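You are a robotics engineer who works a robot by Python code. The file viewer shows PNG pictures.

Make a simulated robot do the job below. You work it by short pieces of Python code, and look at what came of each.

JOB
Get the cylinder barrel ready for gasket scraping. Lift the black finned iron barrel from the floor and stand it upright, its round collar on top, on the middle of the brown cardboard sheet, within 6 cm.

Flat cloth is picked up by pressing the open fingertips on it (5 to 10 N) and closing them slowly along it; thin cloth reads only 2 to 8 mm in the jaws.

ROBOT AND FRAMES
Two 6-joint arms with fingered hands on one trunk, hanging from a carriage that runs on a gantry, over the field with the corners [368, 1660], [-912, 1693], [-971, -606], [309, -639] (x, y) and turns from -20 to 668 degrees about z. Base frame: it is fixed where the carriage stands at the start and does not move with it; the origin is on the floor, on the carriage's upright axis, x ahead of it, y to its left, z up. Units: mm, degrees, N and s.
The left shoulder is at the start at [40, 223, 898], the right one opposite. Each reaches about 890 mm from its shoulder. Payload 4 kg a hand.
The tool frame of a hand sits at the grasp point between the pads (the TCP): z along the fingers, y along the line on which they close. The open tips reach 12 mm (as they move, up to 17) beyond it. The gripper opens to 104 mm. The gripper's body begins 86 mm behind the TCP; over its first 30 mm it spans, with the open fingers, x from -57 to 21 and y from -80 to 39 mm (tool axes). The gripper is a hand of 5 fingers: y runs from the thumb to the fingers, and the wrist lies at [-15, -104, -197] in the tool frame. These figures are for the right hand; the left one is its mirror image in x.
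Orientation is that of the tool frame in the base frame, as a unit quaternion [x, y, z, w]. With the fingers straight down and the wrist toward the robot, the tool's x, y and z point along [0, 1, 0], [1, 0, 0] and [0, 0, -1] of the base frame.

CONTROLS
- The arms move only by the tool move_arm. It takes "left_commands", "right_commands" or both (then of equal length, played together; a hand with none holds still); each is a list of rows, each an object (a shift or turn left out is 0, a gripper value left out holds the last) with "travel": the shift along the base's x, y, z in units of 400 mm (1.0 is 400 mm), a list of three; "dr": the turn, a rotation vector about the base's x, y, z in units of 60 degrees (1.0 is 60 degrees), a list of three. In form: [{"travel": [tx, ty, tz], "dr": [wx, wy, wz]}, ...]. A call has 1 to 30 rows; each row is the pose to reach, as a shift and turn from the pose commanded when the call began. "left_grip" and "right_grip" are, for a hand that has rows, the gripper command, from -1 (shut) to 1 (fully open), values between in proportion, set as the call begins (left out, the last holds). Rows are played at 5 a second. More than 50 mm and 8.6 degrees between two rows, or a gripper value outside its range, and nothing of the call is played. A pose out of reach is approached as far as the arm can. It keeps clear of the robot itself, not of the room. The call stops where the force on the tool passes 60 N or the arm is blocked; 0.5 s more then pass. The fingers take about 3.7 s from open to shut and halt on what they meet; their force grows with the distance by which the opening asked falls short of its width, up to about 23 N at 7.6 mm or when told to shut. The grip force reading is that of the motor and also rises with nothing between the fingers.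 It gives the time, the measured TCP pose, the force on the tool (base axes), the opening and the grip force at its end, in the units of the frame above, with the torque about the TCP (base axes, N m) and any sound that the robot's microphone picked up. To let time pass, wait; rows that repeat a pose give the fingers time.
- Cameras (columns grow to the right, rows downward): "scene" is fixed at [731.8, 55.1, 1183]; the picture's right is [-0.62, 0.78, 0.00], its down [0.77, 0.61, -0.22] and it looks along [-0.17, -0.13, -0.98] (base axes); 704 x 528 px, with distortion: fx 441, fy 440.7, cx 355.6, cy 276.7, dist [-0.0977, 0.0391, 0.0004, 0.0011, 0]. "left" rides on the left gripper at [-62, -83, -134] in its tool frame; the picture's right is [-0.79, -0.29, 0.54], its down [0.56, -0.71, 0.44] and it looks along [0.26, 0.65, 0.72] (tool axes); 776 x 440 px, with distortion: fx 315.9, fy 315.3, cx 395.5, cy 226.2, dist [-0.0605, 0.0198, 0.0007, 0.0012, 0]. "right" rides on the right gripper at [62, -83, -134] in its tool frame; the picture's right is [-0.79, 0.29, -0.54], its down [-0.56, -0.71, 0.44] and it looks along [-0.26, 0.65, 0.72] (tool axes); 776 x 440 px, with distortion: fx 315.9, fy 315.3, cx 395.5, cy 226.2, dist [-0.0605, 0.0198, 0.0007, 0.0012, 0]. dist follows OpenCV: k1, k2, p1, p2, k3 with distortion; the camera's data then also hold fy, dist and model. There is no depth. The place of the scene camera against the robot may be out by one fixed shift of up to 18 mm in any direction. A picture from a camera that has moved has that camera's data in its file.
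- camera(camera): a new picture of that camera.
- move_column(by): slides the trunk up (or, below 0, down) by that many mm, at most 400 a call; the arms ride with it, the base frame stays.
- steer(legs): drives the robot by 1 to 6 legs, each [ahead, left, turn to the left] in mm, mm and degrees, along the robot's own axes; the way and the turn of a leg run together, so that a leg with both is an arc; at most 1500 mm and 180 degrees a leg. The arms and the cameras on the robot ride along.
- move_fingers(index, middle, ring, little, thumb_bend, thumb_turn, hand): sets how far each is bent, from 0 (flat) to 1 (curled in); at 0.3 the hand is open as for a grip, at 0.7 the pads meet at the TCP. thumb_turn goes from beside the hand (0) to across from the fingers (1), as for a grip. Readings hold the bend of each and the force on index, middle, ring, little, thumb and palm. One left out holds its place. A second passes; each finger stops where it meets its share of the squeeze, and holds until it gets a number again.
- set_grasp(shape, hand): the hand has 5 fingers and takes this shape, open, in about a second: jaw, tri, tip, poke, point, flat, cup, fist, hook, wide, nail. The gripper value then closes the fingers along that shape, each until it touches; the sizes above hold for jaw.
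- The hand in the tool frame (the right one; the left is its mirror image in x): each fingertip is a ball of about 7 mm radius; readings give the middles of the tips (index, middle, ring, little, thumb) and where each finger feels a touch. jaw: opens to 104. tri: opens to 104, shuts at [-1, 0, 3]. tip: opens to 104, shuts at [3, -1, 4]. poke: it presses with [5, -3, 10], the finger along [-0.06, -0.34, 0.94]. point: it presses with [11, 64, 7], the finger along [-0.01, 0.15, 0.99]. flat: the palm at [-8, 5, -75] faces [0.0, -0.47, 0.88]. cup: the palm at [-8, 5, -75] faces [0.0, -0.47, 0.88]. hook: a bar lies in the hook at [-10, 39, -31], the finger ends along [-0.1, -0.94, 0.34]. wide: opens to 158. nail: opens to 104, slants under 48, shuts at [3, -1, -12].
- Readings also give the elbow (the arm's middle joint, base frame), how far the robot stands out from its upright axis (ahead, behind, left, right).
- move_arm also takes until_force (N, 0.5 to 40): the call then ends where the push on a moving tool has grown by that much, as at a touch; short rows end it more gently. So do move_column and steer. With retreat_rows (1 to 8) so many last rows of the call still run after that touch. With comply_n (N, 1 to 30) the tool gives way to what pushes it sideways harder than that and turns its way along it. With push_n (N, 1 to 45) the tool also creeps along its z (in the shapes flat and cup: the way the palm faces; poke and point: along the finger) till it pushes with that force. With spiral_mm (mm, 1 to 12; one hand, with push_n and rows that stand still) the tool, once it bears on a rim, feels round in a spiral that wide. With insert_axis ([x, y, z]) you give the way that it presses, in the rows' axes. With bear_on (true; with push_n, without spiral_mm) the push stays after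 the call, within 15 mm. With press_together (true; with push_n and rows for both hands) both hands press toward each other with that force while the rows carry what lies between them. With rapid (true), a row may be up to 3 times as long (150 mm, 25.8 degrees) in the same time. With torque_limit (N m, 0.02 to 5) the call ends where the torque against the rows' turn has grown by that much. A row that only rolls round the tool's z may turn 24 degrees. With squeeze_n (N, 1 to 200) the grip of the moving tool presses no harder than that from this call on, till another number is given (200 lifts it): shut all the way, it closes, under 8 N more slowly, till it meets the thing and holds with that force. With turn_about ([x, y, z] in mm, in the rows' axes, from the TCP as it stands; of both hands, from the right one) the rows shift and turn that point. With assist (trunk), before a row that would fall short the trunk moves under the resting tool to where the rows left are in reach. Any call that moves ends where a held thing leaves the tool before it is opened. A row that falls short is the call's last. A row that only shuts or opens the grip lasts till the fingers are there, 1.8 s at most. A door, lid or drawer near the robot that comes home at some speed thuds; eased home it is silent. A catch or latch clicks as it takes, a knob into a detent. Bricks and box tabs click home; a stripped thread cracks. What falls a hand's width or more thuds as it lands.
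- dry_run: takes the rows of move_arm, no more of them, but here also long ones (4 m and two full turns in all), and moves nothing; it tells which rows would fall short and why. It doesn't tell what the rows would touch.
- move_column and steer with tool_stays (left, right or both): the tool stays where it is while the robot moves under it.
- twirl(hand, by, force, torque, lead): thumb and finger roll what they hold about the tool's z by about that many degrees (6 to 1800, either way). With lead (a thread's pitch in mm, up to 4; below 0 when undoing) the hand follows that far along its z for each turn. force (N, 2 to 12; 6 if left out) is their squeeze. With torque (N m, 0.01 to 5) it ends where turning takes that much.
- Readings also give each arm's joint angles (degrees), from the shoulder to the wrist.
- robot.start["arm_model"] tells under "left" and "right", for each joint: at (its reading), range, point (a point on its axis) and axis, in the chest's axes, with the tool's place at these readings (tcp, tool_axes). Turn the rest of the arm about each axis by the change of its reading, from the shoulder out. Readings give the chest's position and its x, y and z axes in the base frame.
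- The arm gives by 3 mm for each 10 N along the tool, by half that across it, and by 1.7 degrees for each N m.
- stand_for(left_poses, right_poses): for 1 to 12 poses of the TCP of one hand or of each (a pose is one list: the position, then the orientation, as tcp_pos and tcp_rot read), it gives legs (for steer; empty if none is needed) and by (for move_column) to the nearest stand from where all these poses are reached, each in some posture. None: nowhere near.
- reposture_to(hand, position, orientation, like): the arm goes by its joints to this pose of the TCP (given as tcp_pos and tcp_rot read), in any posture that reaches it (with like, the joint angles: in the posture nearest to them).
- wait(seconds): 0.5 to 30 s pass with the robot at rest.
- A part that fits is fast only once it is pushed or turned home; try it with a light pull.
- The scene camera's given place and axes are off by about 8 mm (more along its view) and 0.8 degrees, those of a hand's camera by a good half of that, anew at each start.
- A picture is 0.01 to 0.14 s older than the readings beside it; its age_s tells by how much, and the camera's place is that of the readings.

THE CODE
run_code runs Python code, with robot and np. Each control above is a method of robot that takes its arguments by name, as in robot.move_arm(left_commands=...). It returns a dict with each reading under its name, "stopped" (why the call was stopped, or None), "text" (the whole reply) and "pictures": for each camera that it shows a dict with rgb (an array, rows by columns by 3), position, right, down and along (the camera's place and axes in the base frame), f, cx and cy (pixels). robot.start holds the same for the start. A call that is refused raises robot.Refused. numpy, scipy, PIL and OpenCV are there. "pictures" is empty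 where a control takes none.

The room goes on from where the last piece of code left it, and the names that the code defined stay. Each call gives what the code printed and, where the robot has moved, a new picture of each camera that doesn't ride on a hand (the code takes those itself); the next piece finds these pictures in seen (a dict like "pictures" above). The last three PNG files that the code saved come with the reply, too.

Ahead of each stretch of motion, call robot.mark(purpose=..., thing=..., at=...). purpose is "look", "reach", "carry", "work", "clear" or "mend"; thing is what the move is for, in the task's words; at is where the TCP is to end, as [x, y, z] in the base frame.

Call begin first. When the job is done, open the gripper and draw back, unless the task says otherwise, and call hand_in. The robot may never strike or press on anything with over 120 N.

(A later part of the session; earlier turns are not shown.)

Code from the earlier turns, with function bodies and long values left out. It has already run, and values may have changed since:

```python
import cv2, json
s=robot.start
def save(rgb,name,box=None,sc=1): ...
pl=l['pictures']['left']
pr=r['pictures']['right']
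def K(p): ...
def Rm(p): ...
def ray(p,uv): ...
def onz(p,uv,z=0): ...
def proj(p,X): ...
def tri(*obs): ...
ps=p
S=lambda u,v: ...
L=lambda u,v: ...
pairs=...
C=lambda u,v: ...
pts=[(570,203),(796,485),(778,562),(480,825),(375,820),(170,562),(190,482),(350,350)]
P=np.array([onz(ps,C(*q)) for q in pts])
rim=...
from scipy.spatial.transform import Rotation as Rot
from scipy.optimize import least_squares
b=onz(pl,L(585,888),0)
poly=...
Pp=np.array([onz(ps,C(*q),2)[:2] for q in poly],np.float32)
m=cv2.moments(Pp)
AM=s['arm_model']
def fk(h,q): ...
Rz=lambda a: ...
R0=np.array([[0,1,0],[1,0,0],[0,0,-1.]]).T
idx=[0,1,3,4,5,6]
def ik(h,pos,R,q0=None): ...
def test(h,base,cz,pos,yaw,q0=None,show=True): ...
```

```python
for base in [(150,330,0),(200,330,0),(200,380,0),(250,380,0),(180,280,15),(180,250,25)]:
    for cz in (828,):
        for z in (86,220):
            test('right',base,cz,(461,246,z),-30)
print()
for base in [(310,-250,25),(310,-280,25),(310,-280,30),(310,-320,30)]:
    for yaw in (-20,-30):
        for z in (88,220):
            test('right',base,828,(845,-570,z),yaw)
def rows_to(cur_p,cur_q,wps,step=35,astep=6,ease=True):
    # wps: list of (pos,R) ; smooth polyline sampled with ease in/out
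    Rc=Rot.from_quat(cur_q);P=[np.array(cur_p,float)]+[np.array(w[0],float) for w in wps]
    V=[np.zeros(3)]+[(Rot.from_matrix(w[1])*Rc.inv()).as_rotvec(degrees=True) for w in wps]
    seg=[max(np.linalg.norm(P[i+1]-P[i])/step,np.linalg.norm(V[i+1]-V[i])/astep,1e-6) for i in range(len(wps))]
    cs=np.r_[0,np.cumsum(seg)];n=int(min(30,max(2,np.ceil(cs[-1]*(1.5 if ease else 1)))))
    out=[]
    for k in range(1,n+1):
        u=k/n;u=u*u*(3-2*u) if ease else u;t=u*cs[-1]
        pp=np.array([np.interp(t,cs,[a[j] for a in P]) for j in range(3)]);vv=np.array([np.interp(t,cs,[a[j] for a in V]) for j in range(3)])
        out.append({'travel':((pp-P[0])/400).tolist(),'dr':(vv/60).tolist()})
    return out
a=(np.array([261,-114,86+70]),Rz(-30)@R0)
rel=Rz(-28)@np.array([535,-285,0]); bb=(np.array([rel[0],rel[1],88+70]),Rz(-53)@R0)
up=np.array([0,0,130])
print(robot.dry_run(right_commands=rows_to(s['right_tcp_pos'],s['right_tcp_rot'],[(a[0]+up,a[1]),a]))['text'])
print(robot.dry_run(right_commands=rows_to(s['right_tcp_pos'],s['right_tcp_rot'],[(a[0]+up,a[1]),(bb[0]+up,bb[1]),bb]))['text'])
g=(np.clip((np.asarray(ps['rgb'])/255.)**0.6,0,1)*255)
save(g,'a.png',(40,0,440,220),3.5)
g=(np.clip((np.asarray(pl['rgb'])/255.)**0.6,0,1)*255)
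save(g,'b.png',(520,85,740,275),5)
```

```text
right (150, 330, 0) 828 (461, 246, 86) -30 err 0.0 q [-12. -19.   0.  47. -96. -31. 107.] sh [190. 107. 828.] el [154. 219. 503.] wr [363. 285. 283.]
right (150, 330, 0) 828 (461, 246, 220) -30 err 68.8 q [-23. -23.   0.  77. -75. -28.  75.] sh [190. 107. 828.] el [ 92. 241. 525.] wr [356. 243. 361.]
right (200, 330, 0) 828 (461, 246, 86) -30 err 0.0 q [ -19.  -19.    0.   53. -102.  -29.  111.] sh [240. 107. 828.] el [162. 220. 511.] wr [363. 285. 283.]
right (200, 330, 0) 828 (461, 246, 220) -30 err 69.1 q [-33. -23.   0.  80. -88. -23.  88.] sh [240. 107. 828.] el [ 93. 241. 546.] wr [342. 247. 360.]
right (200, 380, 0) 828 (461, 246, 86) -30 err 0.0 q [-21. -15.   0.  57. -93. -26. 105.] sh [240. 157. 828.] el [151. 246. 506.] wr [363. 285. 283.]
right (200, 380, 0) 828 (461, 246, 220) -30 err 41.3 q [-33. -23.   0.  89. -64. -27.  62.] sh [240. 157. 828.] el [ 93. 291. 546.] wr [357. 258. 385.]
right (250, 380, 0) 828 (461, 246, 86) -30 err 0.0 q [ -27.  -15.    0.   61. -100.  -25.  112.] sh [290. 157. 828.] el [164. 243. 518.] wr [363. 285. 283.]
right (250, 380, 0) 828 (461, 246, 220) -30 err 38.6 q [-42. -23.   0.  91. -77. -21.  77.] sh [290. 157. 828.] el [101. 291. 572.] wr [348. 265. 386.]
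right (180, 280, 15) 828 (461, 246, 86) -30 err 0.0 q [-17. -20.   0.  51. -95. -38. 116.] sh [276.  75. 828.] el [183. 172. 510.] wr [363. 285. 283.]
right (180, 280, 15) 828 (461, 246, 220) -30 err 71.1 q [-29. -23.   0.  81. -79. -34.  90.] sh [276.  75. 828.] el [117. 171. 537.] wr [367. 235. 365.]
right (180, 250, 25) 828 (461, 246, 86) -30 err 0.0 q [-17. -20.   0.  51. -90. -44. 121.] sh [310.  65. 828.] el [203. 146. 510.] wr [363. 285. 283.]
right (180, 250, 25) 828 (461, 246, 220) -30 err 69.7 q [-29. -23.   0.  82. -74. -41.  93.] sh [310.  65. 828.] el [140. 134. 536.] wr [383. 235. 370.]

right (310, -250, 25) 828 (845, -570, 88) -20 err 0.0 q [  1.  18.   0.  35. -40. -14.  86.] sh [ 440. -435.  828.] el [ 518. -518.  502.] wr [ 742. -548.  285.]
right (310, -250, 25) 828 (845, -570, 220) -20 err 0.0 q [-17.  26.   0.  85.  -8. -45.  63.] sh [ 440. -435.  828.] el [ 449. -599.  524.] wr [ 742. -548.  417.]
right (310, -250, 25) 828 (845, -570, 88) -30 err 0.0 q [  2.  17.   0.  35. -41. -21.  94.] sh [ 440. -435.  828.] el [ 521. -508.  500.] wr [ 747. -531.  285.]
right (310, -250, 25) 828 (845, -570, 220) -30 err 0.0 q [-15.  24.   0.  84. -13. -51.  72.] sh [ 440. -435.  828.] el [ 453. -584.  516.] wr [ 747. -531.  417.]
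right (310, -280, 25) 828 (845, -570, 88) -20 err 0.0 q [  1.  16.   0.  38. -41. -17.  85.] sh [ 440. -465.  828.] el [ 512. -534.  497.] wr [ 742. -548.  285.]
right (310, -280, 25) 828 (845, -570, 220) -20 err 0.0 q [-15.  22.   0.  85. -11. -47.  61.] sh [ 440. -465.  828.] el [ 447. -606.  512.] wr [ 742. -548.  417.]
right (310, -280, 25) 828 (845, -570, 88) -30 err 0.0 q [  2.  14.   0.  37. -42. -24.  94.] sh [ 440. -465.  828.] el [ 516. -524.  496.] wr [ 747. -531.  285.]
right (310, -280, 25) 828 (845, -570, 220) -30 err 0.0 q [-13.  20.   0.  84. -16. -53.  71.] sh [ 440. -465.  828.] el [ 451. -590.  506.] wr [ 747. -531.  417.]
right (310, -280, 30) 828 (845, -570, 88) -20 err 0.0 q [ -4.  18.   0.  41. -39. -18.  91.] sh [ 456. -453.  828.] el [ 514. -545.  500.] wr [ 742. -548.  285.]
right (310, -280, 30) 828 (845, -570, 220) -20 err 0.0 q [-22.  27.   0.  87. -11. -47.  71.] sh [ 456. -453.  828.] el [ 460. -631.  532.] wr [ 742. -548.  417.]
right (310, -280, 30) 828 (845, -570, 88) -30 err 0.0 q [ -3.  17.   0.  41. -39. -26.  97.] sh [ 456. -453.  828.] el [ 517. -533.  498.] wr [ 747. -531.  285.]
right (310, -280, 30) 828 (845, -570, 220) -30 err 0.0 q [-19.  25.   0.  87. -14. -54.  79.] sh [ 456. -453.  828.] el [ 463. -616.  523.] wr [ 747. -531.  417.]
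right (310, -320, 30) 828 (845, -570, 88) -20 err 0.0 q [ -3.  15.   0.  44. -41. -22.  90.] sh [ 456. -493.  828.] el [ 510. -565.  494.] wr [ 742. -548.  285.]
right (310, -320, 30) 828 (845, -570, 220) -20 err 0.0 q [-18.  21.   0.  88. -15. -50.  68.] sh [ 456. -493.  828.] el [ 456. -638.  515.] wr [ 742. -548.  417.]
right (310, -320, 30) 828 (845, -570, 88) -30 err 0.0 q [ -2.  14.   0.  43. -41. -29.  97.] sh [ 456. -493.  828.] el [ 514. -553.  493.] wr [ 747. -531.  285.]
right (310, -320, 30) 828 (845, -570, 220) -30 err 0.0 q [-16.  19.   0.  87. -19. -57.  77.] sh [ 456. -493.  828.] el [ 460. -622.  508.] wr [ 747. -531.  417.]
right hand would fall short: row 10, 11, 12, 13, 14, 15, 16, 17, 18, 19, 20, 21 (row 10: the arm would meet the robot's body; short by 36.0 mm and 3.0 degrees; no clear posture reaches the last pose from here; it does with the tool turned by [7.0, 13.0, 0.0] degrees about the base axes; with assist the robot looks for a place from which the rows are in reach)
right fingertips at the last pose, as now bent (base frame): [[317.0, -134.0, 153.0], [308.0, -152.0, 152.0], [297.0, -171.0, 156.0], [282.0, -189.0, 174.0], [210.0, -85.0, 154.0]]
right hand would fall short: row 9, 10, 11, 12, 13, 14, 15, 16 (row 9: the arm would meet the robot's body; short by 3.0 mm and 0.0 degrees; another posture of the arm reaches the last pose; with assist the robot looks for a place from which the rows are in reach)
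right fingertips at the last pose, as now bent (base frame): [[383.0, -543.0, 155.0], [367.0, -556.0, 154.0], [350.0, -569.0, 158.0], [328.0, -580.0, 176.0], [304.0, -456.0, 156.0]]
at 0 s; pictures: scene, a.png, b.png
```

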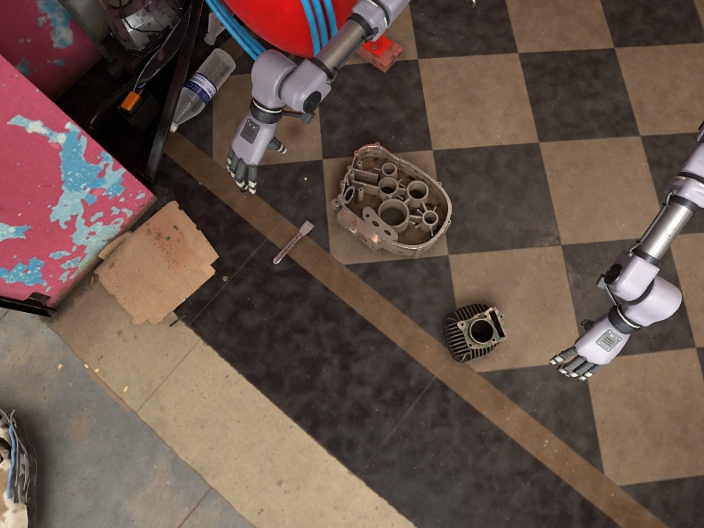

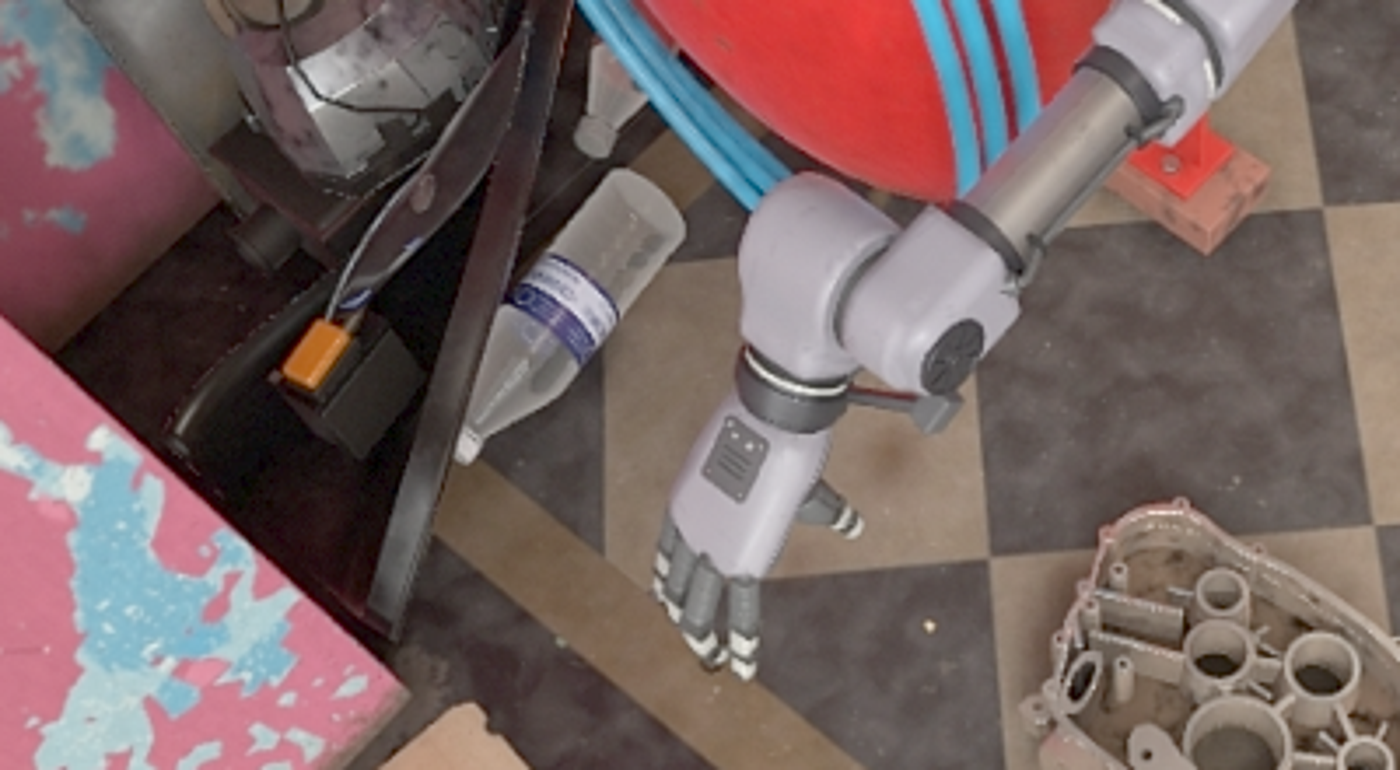

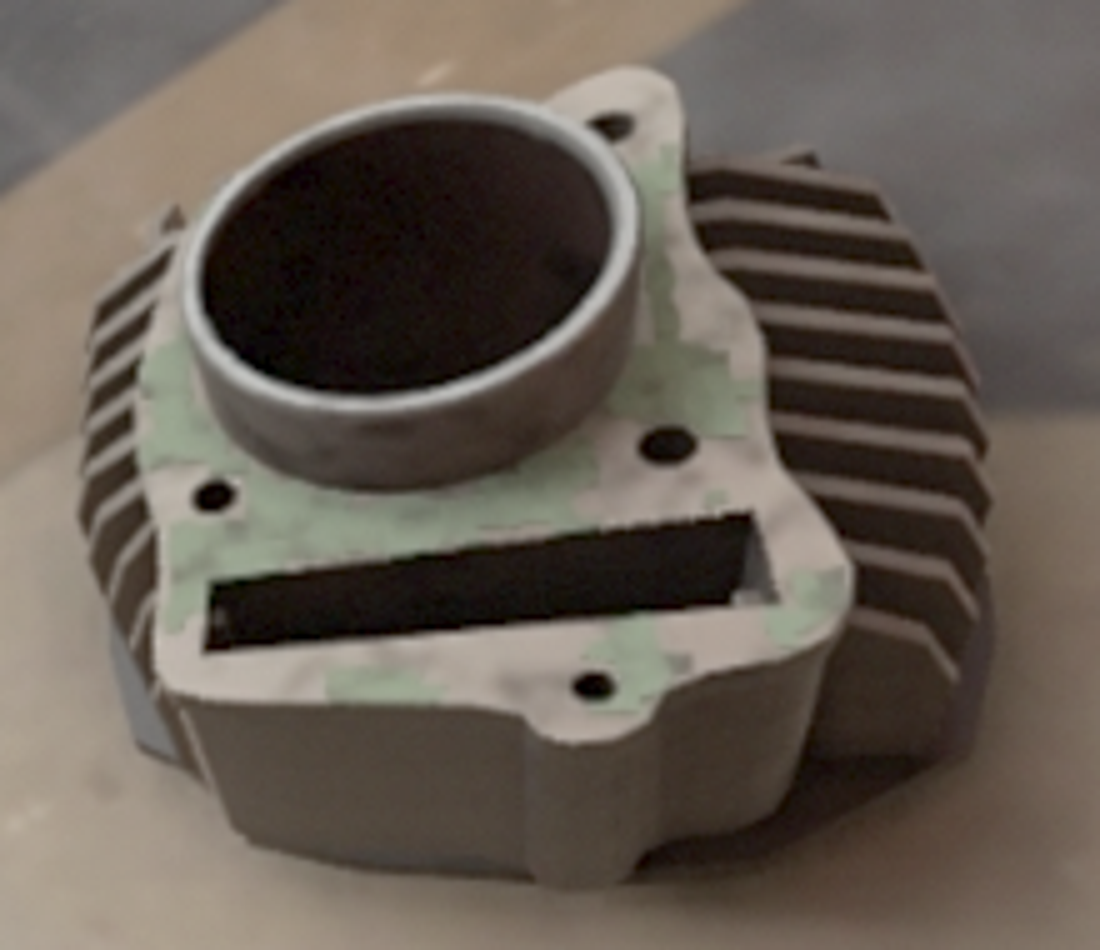

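```python
for base in [(100,480,0),(130,500,0),(170,510,0),(200,540,0)]:
    for yaw in (-30,):
        for z in (86,220):
            test('right',base,828,(461,246,z),yaw)
        a=(np.array([461-base[0],246-base[1],86+70]),Rz(yaw)@R0)
        print(robot.dry_run(right_commands=rows_to(s['right_tcp_pos'],s['right_tcp_rot'],[(a[0]+up,a[1]),a,(a[0]+up,a[1]),(bb[0]+up,bb[1]),bb],ease=False))['text'].split('\n')[0])
xs=np.arange(1400,-400,-2.);ys=np.arange(1400,-1000,-2.)
X,Y=np.meshgrid(xs,ys,indexing='ij');W=np.stack([X,Y,0*X],-1).reshape(-1,3)
def top(p_):
    c=(W-p_['position'])@Rm(p_);x=c[:,0]/c[:,2];y=c[:,1]/c[:,2];r2=x*x+y*y;k=p_['dist'];f=1+k[0]*r2+k[1]*r2*r2
    u=p_['f']*x*f+p_['cx'];v=p_['fy']*y*f+p_['cy'];u[c[:,2]<=1]=-9
    return cv2.remap(np.asarray(p_['rgb']).astype(np.uint8),np.clip(u,-9,9999).reshape(X.shape).astype(np.float32),np.clip(v,-9,9999).reshape(X.shape).astype(np.float32),cv2.INTER_LINEAR)
T=top(ps);T2=top(pl);mk=T.sum(-1)==0;T[mk]=T2[mk]
for x in range(-400,1401,200): cv2.putText(T,str(x),(0,int((1400-x)/2)),0,.4,(255,255,0))
for y in range(-1000,1401,200): cv2.putText(T,str(y),(int((1400-y)/2),890),0,.4,(255,255,0))
for (x,y) in [(379+130,915),(32+130,825),(130,500),(845,-571),(310,-270)]: cv2.circle(T,(int((1400-y)/2),int((1400-x)/2)),30,(0,255,0),1)
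save(T,'a.png')
```

```text
right (100, 480, 0) 828 (461, 246, 86) -30 err 0.0 q [ -7.  -6.   0.  52. -66. -24.  85.] sh [140. 257. 828.] el [126. 293. 485.] wr [363. 285. 283.]
right (100, 480, 0) 828 (461, 246, 220) -30 err 0.0 q [-18. -14.   0.  93. -38. -44.  42.] sh [140. 257. 828.] el [ 66. 339. 501.] wr [363. 285. 417.]
right hand would fall short: row 6, 13 (row 6: the arm would meet the robot's body; short by 15.0 mm and 2.0 degrees; another posture of the arm reaches the last pose; with assist the robot looks for a place from which the rows are in reach)
right (130, 500, 0) 828 (461, 246, 86) -30 err 0.0 q [-12.  -4.   0.  57. -64. -23.  83.] sh [170. 277. 828.] el [128. 302. 486.] wr [363. 285. 283.]
right (130, 500, 0) 828 (461, 246, 220) -30 err 0.0 q [-23. -11.   0.  97. -35. -43.  42.] sh [170. 277. 828.] el [ 68. 344. 505.] wr [363. 285. 417.]
every row is in reach
right (170, 510, 0) 828 (461, 246, 86) -30 err 0.0 q [-18.  -3.   0.  61. -66. -21.  86.] sh [210. 287. 828.] el [133. 305. 492.] wr [363. 285. 283.]
right (170, 510, 0) 828 (461, 246, 220) -30 err 0.0 q [-29. -10.   0. 101. -35. -41.  43.] sh [210. 287. 828.] el [ 73. 347. 517.] wr [363. 285. 417.]
every row is in reach
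right (200, 540, 0) 828 (461, 246, 86) -30 err 0.0 q [-22.   1.   0.  63. -65. -19.  89.] sh [240. 317. 828.] el [139. 313. 498.] wr [363. 285. 283.]
right (200, 540, 0) 828 (461, 246, 220) -30 err 0.0 q [-34.  -5.   0. 103. -31. -40.  45.] sh [240. 317. 828.] el [ 75. 345. 526.] wr [363. 285. 417.]
every row is in reach
at 0 s; pictures: scene, a.png
```

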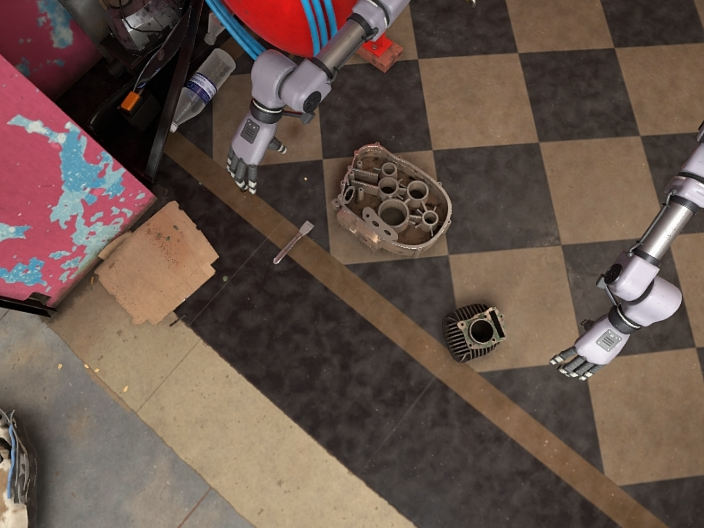

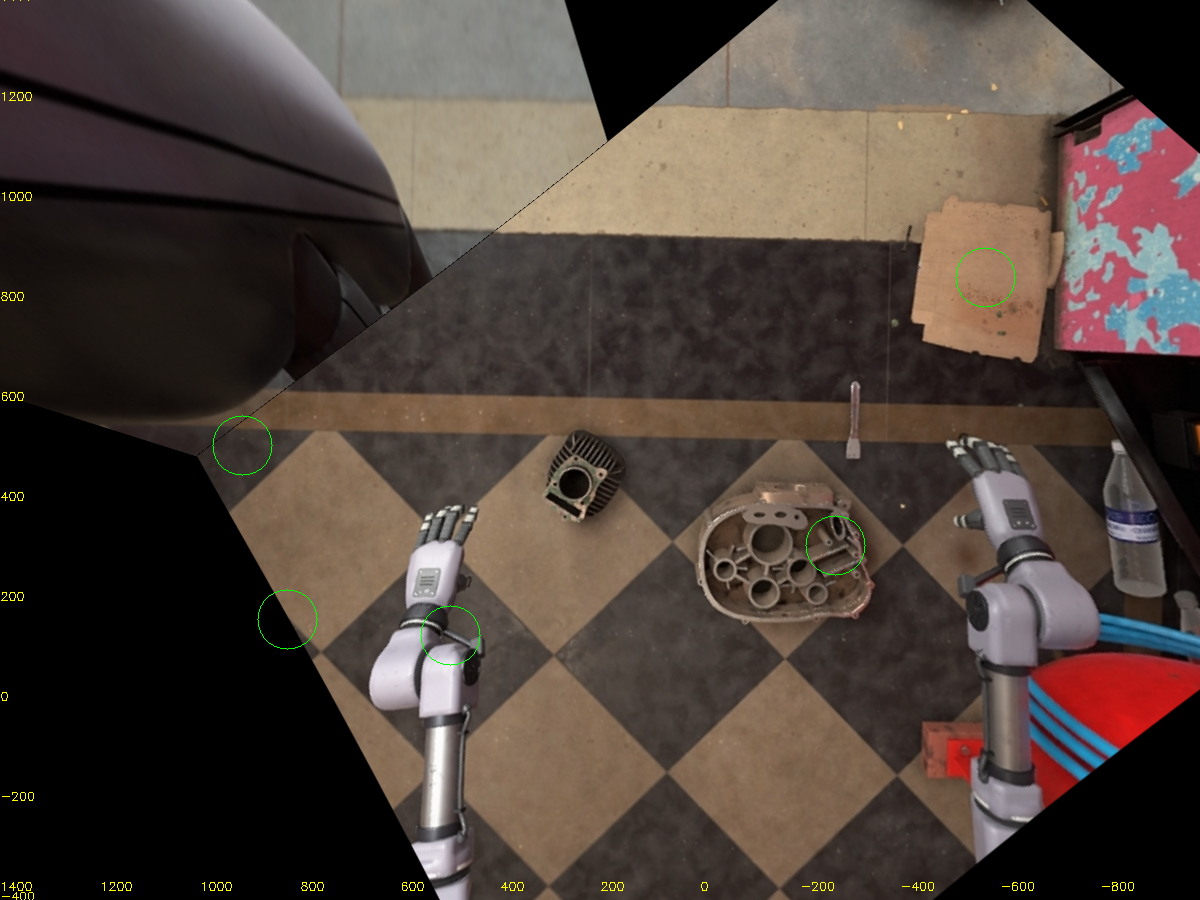

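```python
def brief(r,h='right'):
    for k in ['stopped','time',h+'_tcp_pos',h+'_tcp_rot',h+'_ft_force',h+'_wrist_torque',h+'_grip_width',h+'_gripper_force',h+'_finger forces',h+'_fingertips',h+'_joint angles',h+'_elbow','left_tcp_pos','robot x, y, heading','chest position','trunk travel left (down, up)']: print(k,r.get(k))
robot.mark(purpose='reach',thing='black finned iron barrel',at=[461,246,86])
r=robot.steer(legs=[[140,505,0]])
print(r['text'])
pl1=robot.camera(camera='left')['pictures']['left'];pr1=robot.camera(camera='right')['pictures']['right']
save(pl1['rgb'],'a.png');save(pr1['rgb'],'b.png')
```

```text
time: 3.2
left_tcp_pos: [505.9, 926.9, 191.3]
left_tcp_rot: [0.701, 0.713, -0.001, 0.001]
left_ft_force: [0.3, -0.5, 0.5]
left_wrist_torque: [0.03, -0.03, -0.02]
left_grip_width: 103.6
left_gripper_force: 0.2
left_shape: jaw
left_bend: [0.3, 0.3, 0.3, 0.3, 0.3, 0.98]
left_finger forces: [0.0, 0.0, 0.0, 0.1, 0.1, 0.0]
left_fingertips: [[-10.9, 58.2, 3.1], [10.4, 58.9, 4.6], [30.1, 59.8, 0.8], [54.7, 54.4, -18.0], [0.5, -58.5, 1.8]]
left_joint angles: [-6.8, 17.4, 0.0, 67.9, 29.8, -25.7, -15.1]
left_elbow: [159.6, 834.8, 569.1]
right_tcp_pos: [645.7, 152.0, 293.7]
right_tcp_rot: [0.7, 0.714, 0.0, 0.0]
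right_ft_force: [-0.1, 0.4, 0.4]
right_wrist_torque: [0.02, 0.01, 0.03]
right_grip_width: 103.9
right_gripper_force: 0.0
right_shape: jaw
right_bend: [0.3, 0.3, 0.3, 0.3, 0.3, 0.98]
right_finger forces: [0.0, 0.1, 0.1, 0.0, 0.1, 0.1]
right_fingertips: [[10.9, 58.1, 3.0], [-10.7, 59.4, 3.7], [-30.8, 59.4, -0.1], [-55.2, 55.4, -18.0], [0.9, -59.2, 2.3]]
right_joint angles: [5.7, 12.1, 0.0, 75.9, 14.6, -45.0, -4.1]
right_elbow: [244.8, 217.7, 566.1]
trunk travel left (down, up): [-71.0, 729.0]
robot x, y, heading: [136.1, 507.8, 1.4]
stands out: [580.0, 94.0, 474.0, 429.0]
chest position: [135.7, 507.7, 898.5]
chest axes: [[0.9998, 0.0184, -0.0003], [-0.0184, 0.9998, -0.0012], [0.0003, 0.0012, 1.0]]
at 3 s; pictures: scene, a.png, b.png
```

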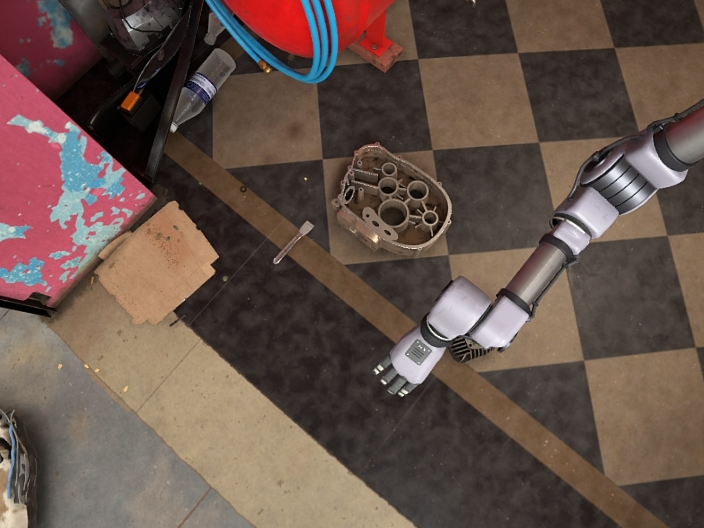

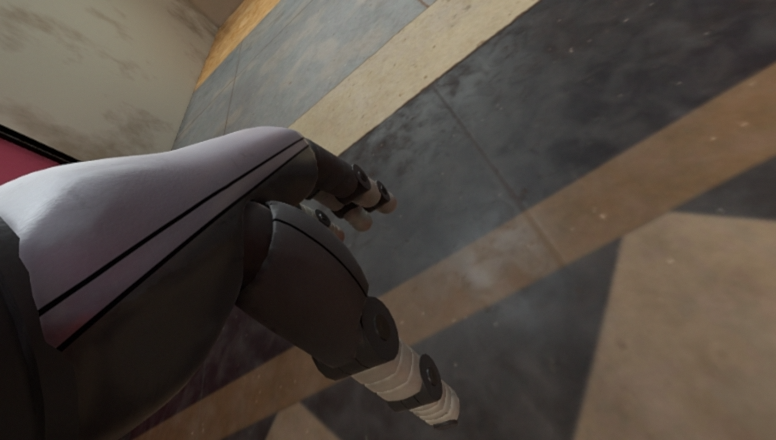

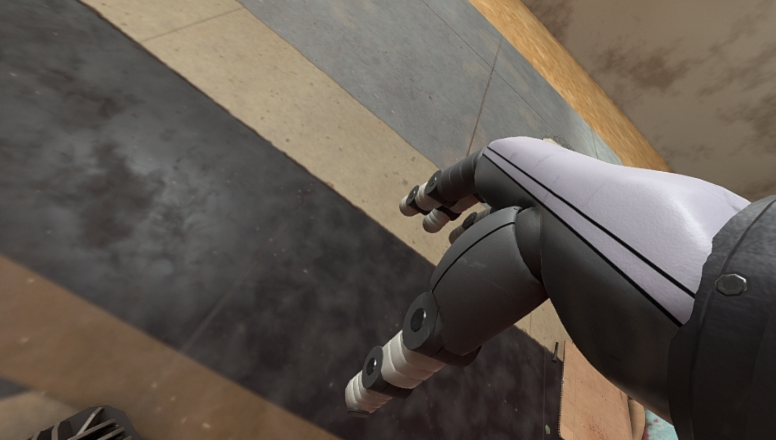

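```python
Rg=Rz(-30)@R0
robot.mark(purpose='reach',thing='black finned iron barrel',at=[464,249,135])
r=robot.move_column(by=-68); print(r['stopped'],r['right_tcp_pos'],r['trunk travel left (down, up)'])
rows=rows_to(r['right_tcp_pos'],r['right_tcp_rot'],[([464,249,135],Rg)],step=42)
d=robot.dry_run(right_commands=rows)['text'];print(d)
if d.startswith('every row'):
    r=robot.move_arm(right_commands=rows); brief(r)
    pr2=robot.camera(camera='right')['pictures']['right'];save(pr2['rgb'],'a.png',None,2)
    print({k:v for k,v in pr2.items() if k!='rgb'})
```

```text
None [646.9, 155.0, 225.8] [-3.0, 797.0]
every row is in reach
right fingertips at the last pose, as now bent (base frame): [[520.0, 228.0, 131.0], [510.0, 209.0, 130.0], [500.0, 191.0, 134.0], [484.0, 172.0, 152.0], [413.0, 277.0, 133.0]]
stopped None
time 7.4
right_tcp_pos [464.7, 248.1, 133.3]
right_tcp_rot [0.866, 0.501, 0.0, 0.002]
right_ft_force [0.2, -0.5, 0.3]
right_wrist_torque [-0.01, -0.02, 0.0]
right_grip_width 103.9
right_gripper_force 0.0
right_finger forces [0.1, 0.0, 0.0, 0.0, 0.1, 0.0]
right_fingertips [[10.9, 58.1, 3.0], [-10.7, 59.4, 3.7], [-30.8, 59.4, -0.1], [-55.2, 55.4, -18.0], [0.9, -59.2, 2.3]]
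right_joint angles [-18.1, -5.5, 0.0, 74.0, -47.4, -30.0, 64.2]
right_elbow [104.7, 316.3, 494.7]
left_tcp_pos [505.7, 930.1, 123.8]
robot x, y, heading [134.7, 508.6, 1.0]
chest position [135.7, 508.8, 829.7]
trunk travel left (down, up) [-3.0, 797.0]
{'position': array([423.1, 342.1, 267.7]), 'right': array([-0.1448, -0.8261,  0.5447]), 'down': array([-0.8891, -0.133 , -0.4379]), 'along': array([ 0.4341, -0.5477, -0.7153]), 'f': 315.9, 'cx': 395.5, 'cy': 226.2, 'fy': 315.3, 'dist': array([-0.0605,  0.0198,  0.0007,  0.0012,  0.    ]), 'model': 'radial', 'age_s': 0.114}
at 7 s; pictures: scene, a.png
```

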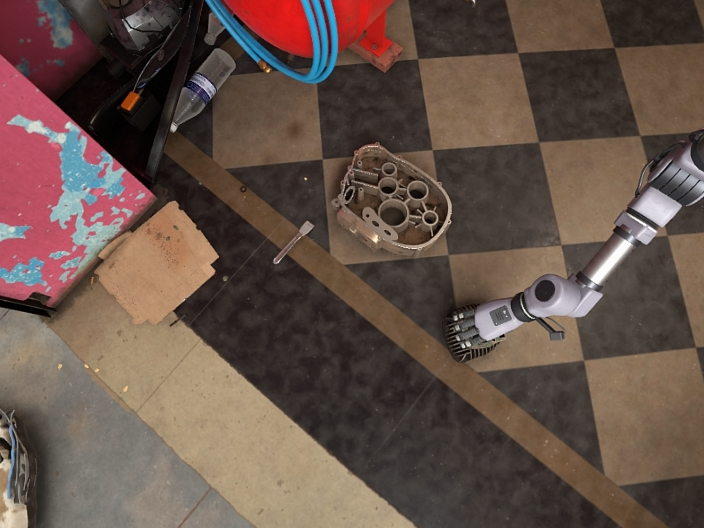

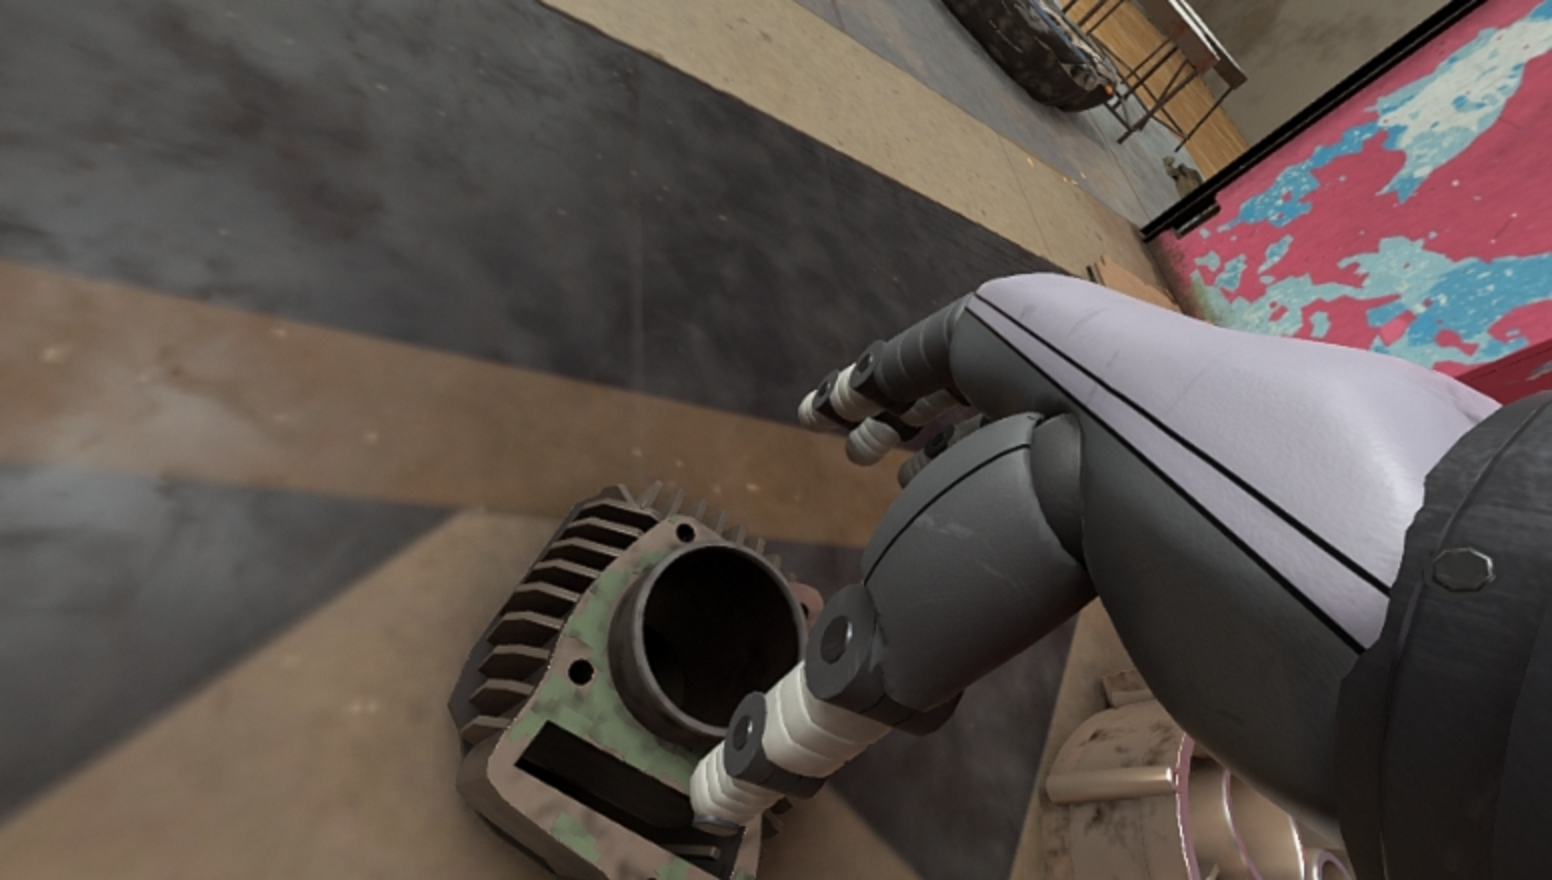

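```python
Q=lambda u,v:(u/2-.5,v/2-.5)
for k,a,b_,c in [('h3',(549,439),(214,495),(580,671)),('slotC',(641,413),(202,655),(514,765)),('slotD',(603,421),(208,582),(547,720))]:
    print(k,tri((pl,L(*b_)),(pr2,Q(*c))),tri((ps,S(*a)),(pr2,Q(*c))))
print('h5',tri((ps,S(364,483)),(pr2,Q(685,532))))
print('tile',onz(pr2,Q(462,509)),onz(pl,(765/1.5,283/1.5)),tri((pr2,Q(462,509)),(pl,(765/1.5,283/1.5))))
def circ(p_,pts,z):
    Qq=np.array([onz(p_,q,z)[:2] for q in pts]); A=np.c_[2*Qq,np.ones(len(Qq))]; c=np.linalg.lstsq(A,(Qq**2).sum(1),rcond=None)[0]; return c[:2].round(1),round(2*np.sqrt(c[2]+c[0]**2+c[1]**2),1)
rimR=[Q(*q) for q in [(632,630),(640,588),(665,555),(710,539),(755,550),(790,585),(806,630),(640,675),(665,712),(700,734)]]
for z in (82,85,88,91,94): print(z,circ(pr2,rimR,z),circ(pl,[L(*q) for q in rim],z))
im=cv2.resize((np.clip((np.asarray(pr2['rgb'])/255.)**0.7,0,1)*255).astype(np.uint8),None,fx=4,fy=4,interpolation=cv2.INTER_CUBIC)
th=np.linspace(0,2*np.pi,40)
for z in (66,88):
    for uv in proj(pr2,np.c_[463+31.8*np.cos(th),246+31.8*np.sin(th),z+0*th]): cv2.circle(im,(int((uv[0]+.5)*4),int((uv[1]+.5)*4)),2,(0,255,0) if z>80 else (255,0,0),-1)
Rt=Rot.from_quat(r['right_tcp_rot']).as_matrix()
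for uv in proj(pr2,np.array(r['right_fingertips'])@Rt.T+r['right_tcp_pos']): cv2.circle(im,(int((uv[0]+.5)*4),int((uv[1]+.5)*4)),4,(255,255,0),-1)
save(im,'a.png',(850,700,1950,1760))
```

```text
h3 (array([455.1, 286.4,  70.1]), [2.9, 2.9]) (array([452.8, 279.4,  66.4]), [4.4, 4.4])
slotC (array([431.3, 304.7,  68.3]), [3.4, 3.4]) (array([428. , 298.1,  66.3]), [4.5, 4.5])
slotD (array([442.1, 296.2,  68.9]), [3.4, 3.4]) (array([438.6, 289.6,  69. ]), [4.9, 4.9])
h5 (array([500.7, 240.7,  67.5]), [4.3, 4.3])
tile [533.73748044 311.24888111   0.        ] [531.47326822 317.6220258    0.        ] (array([535.9, 313.8,  -5.7]), [3.2, 3.2])
82 (array([463.6, 238.7]), np.float64(65.2)) (array([468.2, 243.9]), np.float64(65.6))
85 (array([462.9, 240.4]), np.float64(64.2)) (array([466.1, 245.3]), np.float64(64.8))
88 (array([462.3, 242.1]), np.float64(63.1)) (array([463.9, 246.7]), np.float64(64.0))
91 (array([461.6, 243.8]), np.float64(62.1)) (array([461.8, 248. ]), np.float64(63.2))
94 (array([461. , 245.4]), np.float64(61.0)) (array([459.7, 249.4]), np.float64(62.4))
at 7 s; pictures: a.png
```

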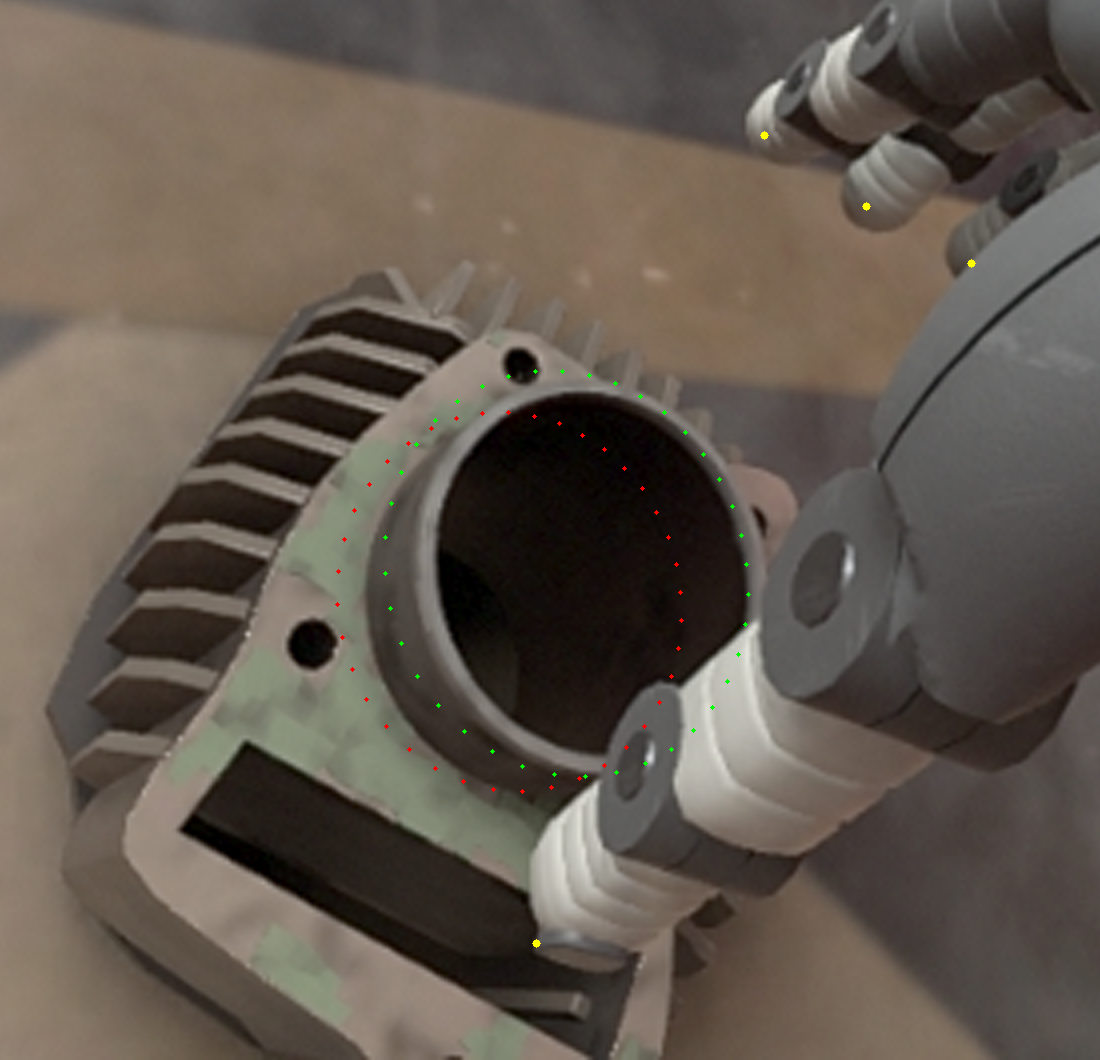

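```python
robot.mark(purpose='reach',thing='black finned iron barrel',at=[464,248,87])
rows=rows_to(r['right_tcp_pos'],r['right_tcp_rot'],[([464,248,87],Rg)],step=14)
r=robot.move_arm(right_commands=rows); brief(r)
pr3=robot.camera(camera='right')['pictures']['right'];save(pr3['rgb'],'a.png',None,2)
```

```text
stopped None
time 8.8
right_tcp_pos [463.3, 246.3, 90.6]
right_tcp_rot [0.866, 0.5, -0.001, -0.003]
right_ft_force [0.8, 0.7, 0.3]
right_wrist_torque [-0.01, -0.03, -0.03]
right_grip_width 103.9
right_gripper_force 0.1
right_finger forces [0.0, 0.1, 0.1, 0.0, 0.0, 0.0]
right_fingertips [[10.9, 58.1, 3.0], [-10.7, 59.4, 3.7], [-30.8, 59.4, -0.1], [-55.2, 55.4, -18.0], [0.9, -59.2, 2.3]]
right_joint angles [-13.4, -3.1, 0.0, 58.8, -60.4, -23.2, 81.7]
right_elbow [128.5, 300.7, 488.6]
left_tcp_pos [505.7, 930.1, 123.8]
robot x, y, heading [134.7, 508.6, 1.0]
chest position [135.7, 508.8, 829.7]
trunk travel left (down, up) [-3.0, 797.0]
at 9 s; pictures: scene, a.png
```

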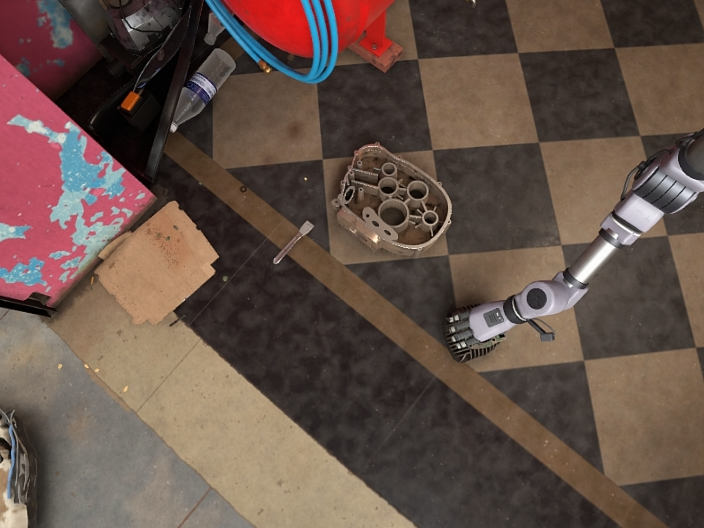

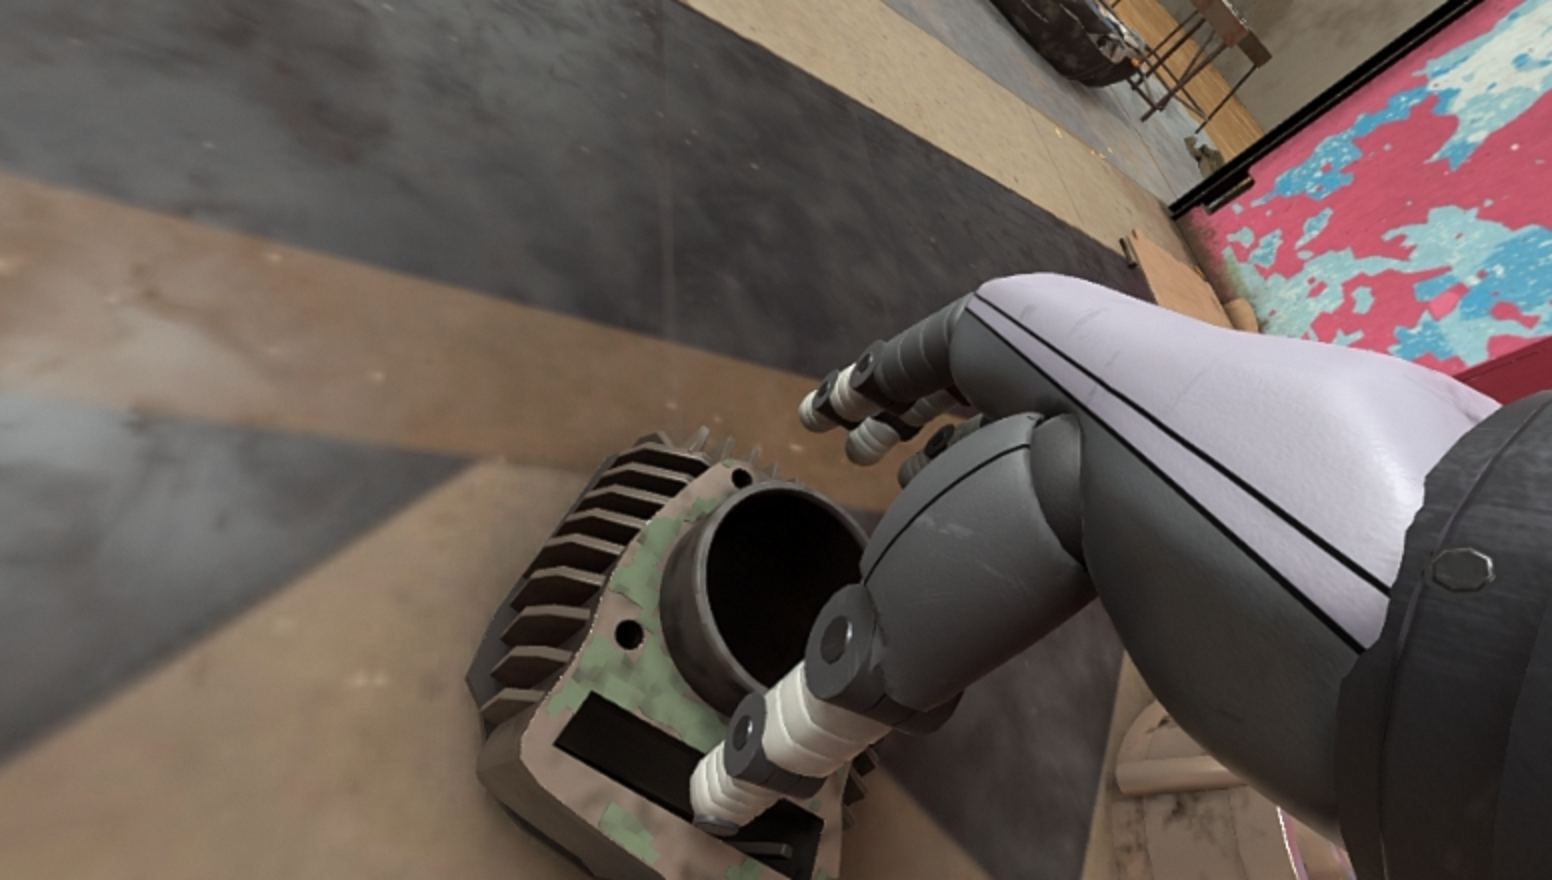

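```python
for k,a,b_ in [('h3',(580,671),(629,634)),('h5',(685,532),(741,478)),('slotC',(514,765),(553,744)),('slotD',(547,720),(592,690)),('tile',(462,509),(478,459))]:
    print(k,tri((pr2,Q(*a)),(pr3,Q(*b_))), onz(pr3,Q(*b_),68).round(1))
rim3=[Q(*q) for q in [(694,570),(703,528),(730,493),(773,480),(815,490),(850,515),(700,620),(722,662),(755,692)]]
for z in (85,88,90,92): print(z,circ(pr3,rim3,z))
```

```text
h3 (array([457.8, 279.6,  56.8]), [0.2, 0.2]) [455.6 283.8  68. ]
h5 (array([506.7, 240.9,  61.2]), [0.5, 0.5]) [503.5 245.5  68. ]
slotC (array([432.6, 296.7,  45.6]), [0.2, 0.2]) [431.6 302.4  68. ]
slotD (array([443.9, 289.7,  56.3]), [0.3, 0.3]) [442.6 293.4  68. ]
tile (array([537.2, 311.3,  -8.3]), [1.0, 1.0]) [499.7 321.7  68. ]
85 (array([463.6, 241.1]), np.float64(64.1))
88 (array([462.7, 243.2]), np.float64(62.7))
90 (array([462.1, 244.7]), np.float64(61.8))
92 (array([461.5, 246.1]), np.float64(60.9))
at 9 s; pictures: none, as the robot has not moved
```

```python
robot.mark(purpose='reach',thing='black finned iron barrel',at=[464,247,86])
r=robot.move_arm(right_commands=[{'travel':[0.7/400,0.5/400,-5/400]}]*10,right_grip=-1); print(r['text'])
pr4=robot.camera(camera='right')['pictures']['right'];save(pr4['rgb'],'a.png',None,2)
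```

```text
time: 12.0
left_tcp_pos: [505.8, 930.2, 123.8]
left_tcp_rot: [0.7, 0.714, 0.001, 0.0]
left_ft_force: [-0.7, 0.6, -1.2]
left_mean force: [0.05, -0.05, 0.14]
left_wrist_torque: [-0.01, 0.03, -0.01]
left_grip_width: 103.6
left_gripper_force: 0.0
left_shape: jaw
left_bend: [0.3, 0.3, 0.3, 0.3, 0.3, 0.98]
left_finger forces: [0.0, 0.0, 0.0, 0.0, 0.0, 0.0]
left_fingertips: [[-10.9, 58.2, 3.1], [10.4, 58.9, 4.6], [30.1, 59.8, 0.8], [54.7, 54.4, -18.0], [0.5, -58.5, 1.8]]
left_joint angles: [-6.8, 17.4, 0.0, 67.9, 29.8, -25.7, -15.1]
left_elbow: [163.4, 833.8, 500.1]
right_tcp_pos: [462.6, 248.3, 86.1]
right_tcp_rot: [0.866, 0.5, -0.001, -0.003]
right_ft_force: [-0.5, 1.6, 0.1]
right_mean force: [-0.17, 0.34, 0.12]
right_wrist_torque: [-0.01, 0.03, -0.05]
right_grip_width: 53.5
right_gripper_force: 23.1
right_shape: jaw
right_bend: [0.55, 0.55, 0.6, 0.6, 0.45, 0.99]
right_finger forces: [11.5, 8.1, 0.0, 0.0, 20.3, 0.0]
right_fingertips: [[9.0, 25.7, 4.2], [-10.1, 27.0, 4.3], [-27.9, 19.6, -0.2], [-47.0, 21.1, -12.0], [0.6, -42.8, 2.6]]
right_touch: [[6.7, 22.7, 4.1], [-10.1, 22.8, 3.9], -, -, [-1.0, -38.0, 2.8]]
right_joint angles: [-13.0, -3.0, 0.0, 57.1, -62.8, -22.7, 84.4]
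right_elbow: [130.9, 302.7, 490.5]
right joints allow a turn about the tool's z of: [110.0, -10.0]
trunk travel left (down, up): [-3.0, 797.0]
robot x, y, heading: [134.7, 508.6, 1.0]
stands out: [455.0, 94.0, 477.0, 336.0]
chest position: [135.7, 508.9, 829.7]
chest axes: [[0.9998, 0.0185, 0.0001], [-0.0185, 0.9998, 0.0], [-0.0001, 0.0, 1.0]]
at 12 s; pictures: scene, a.png
```

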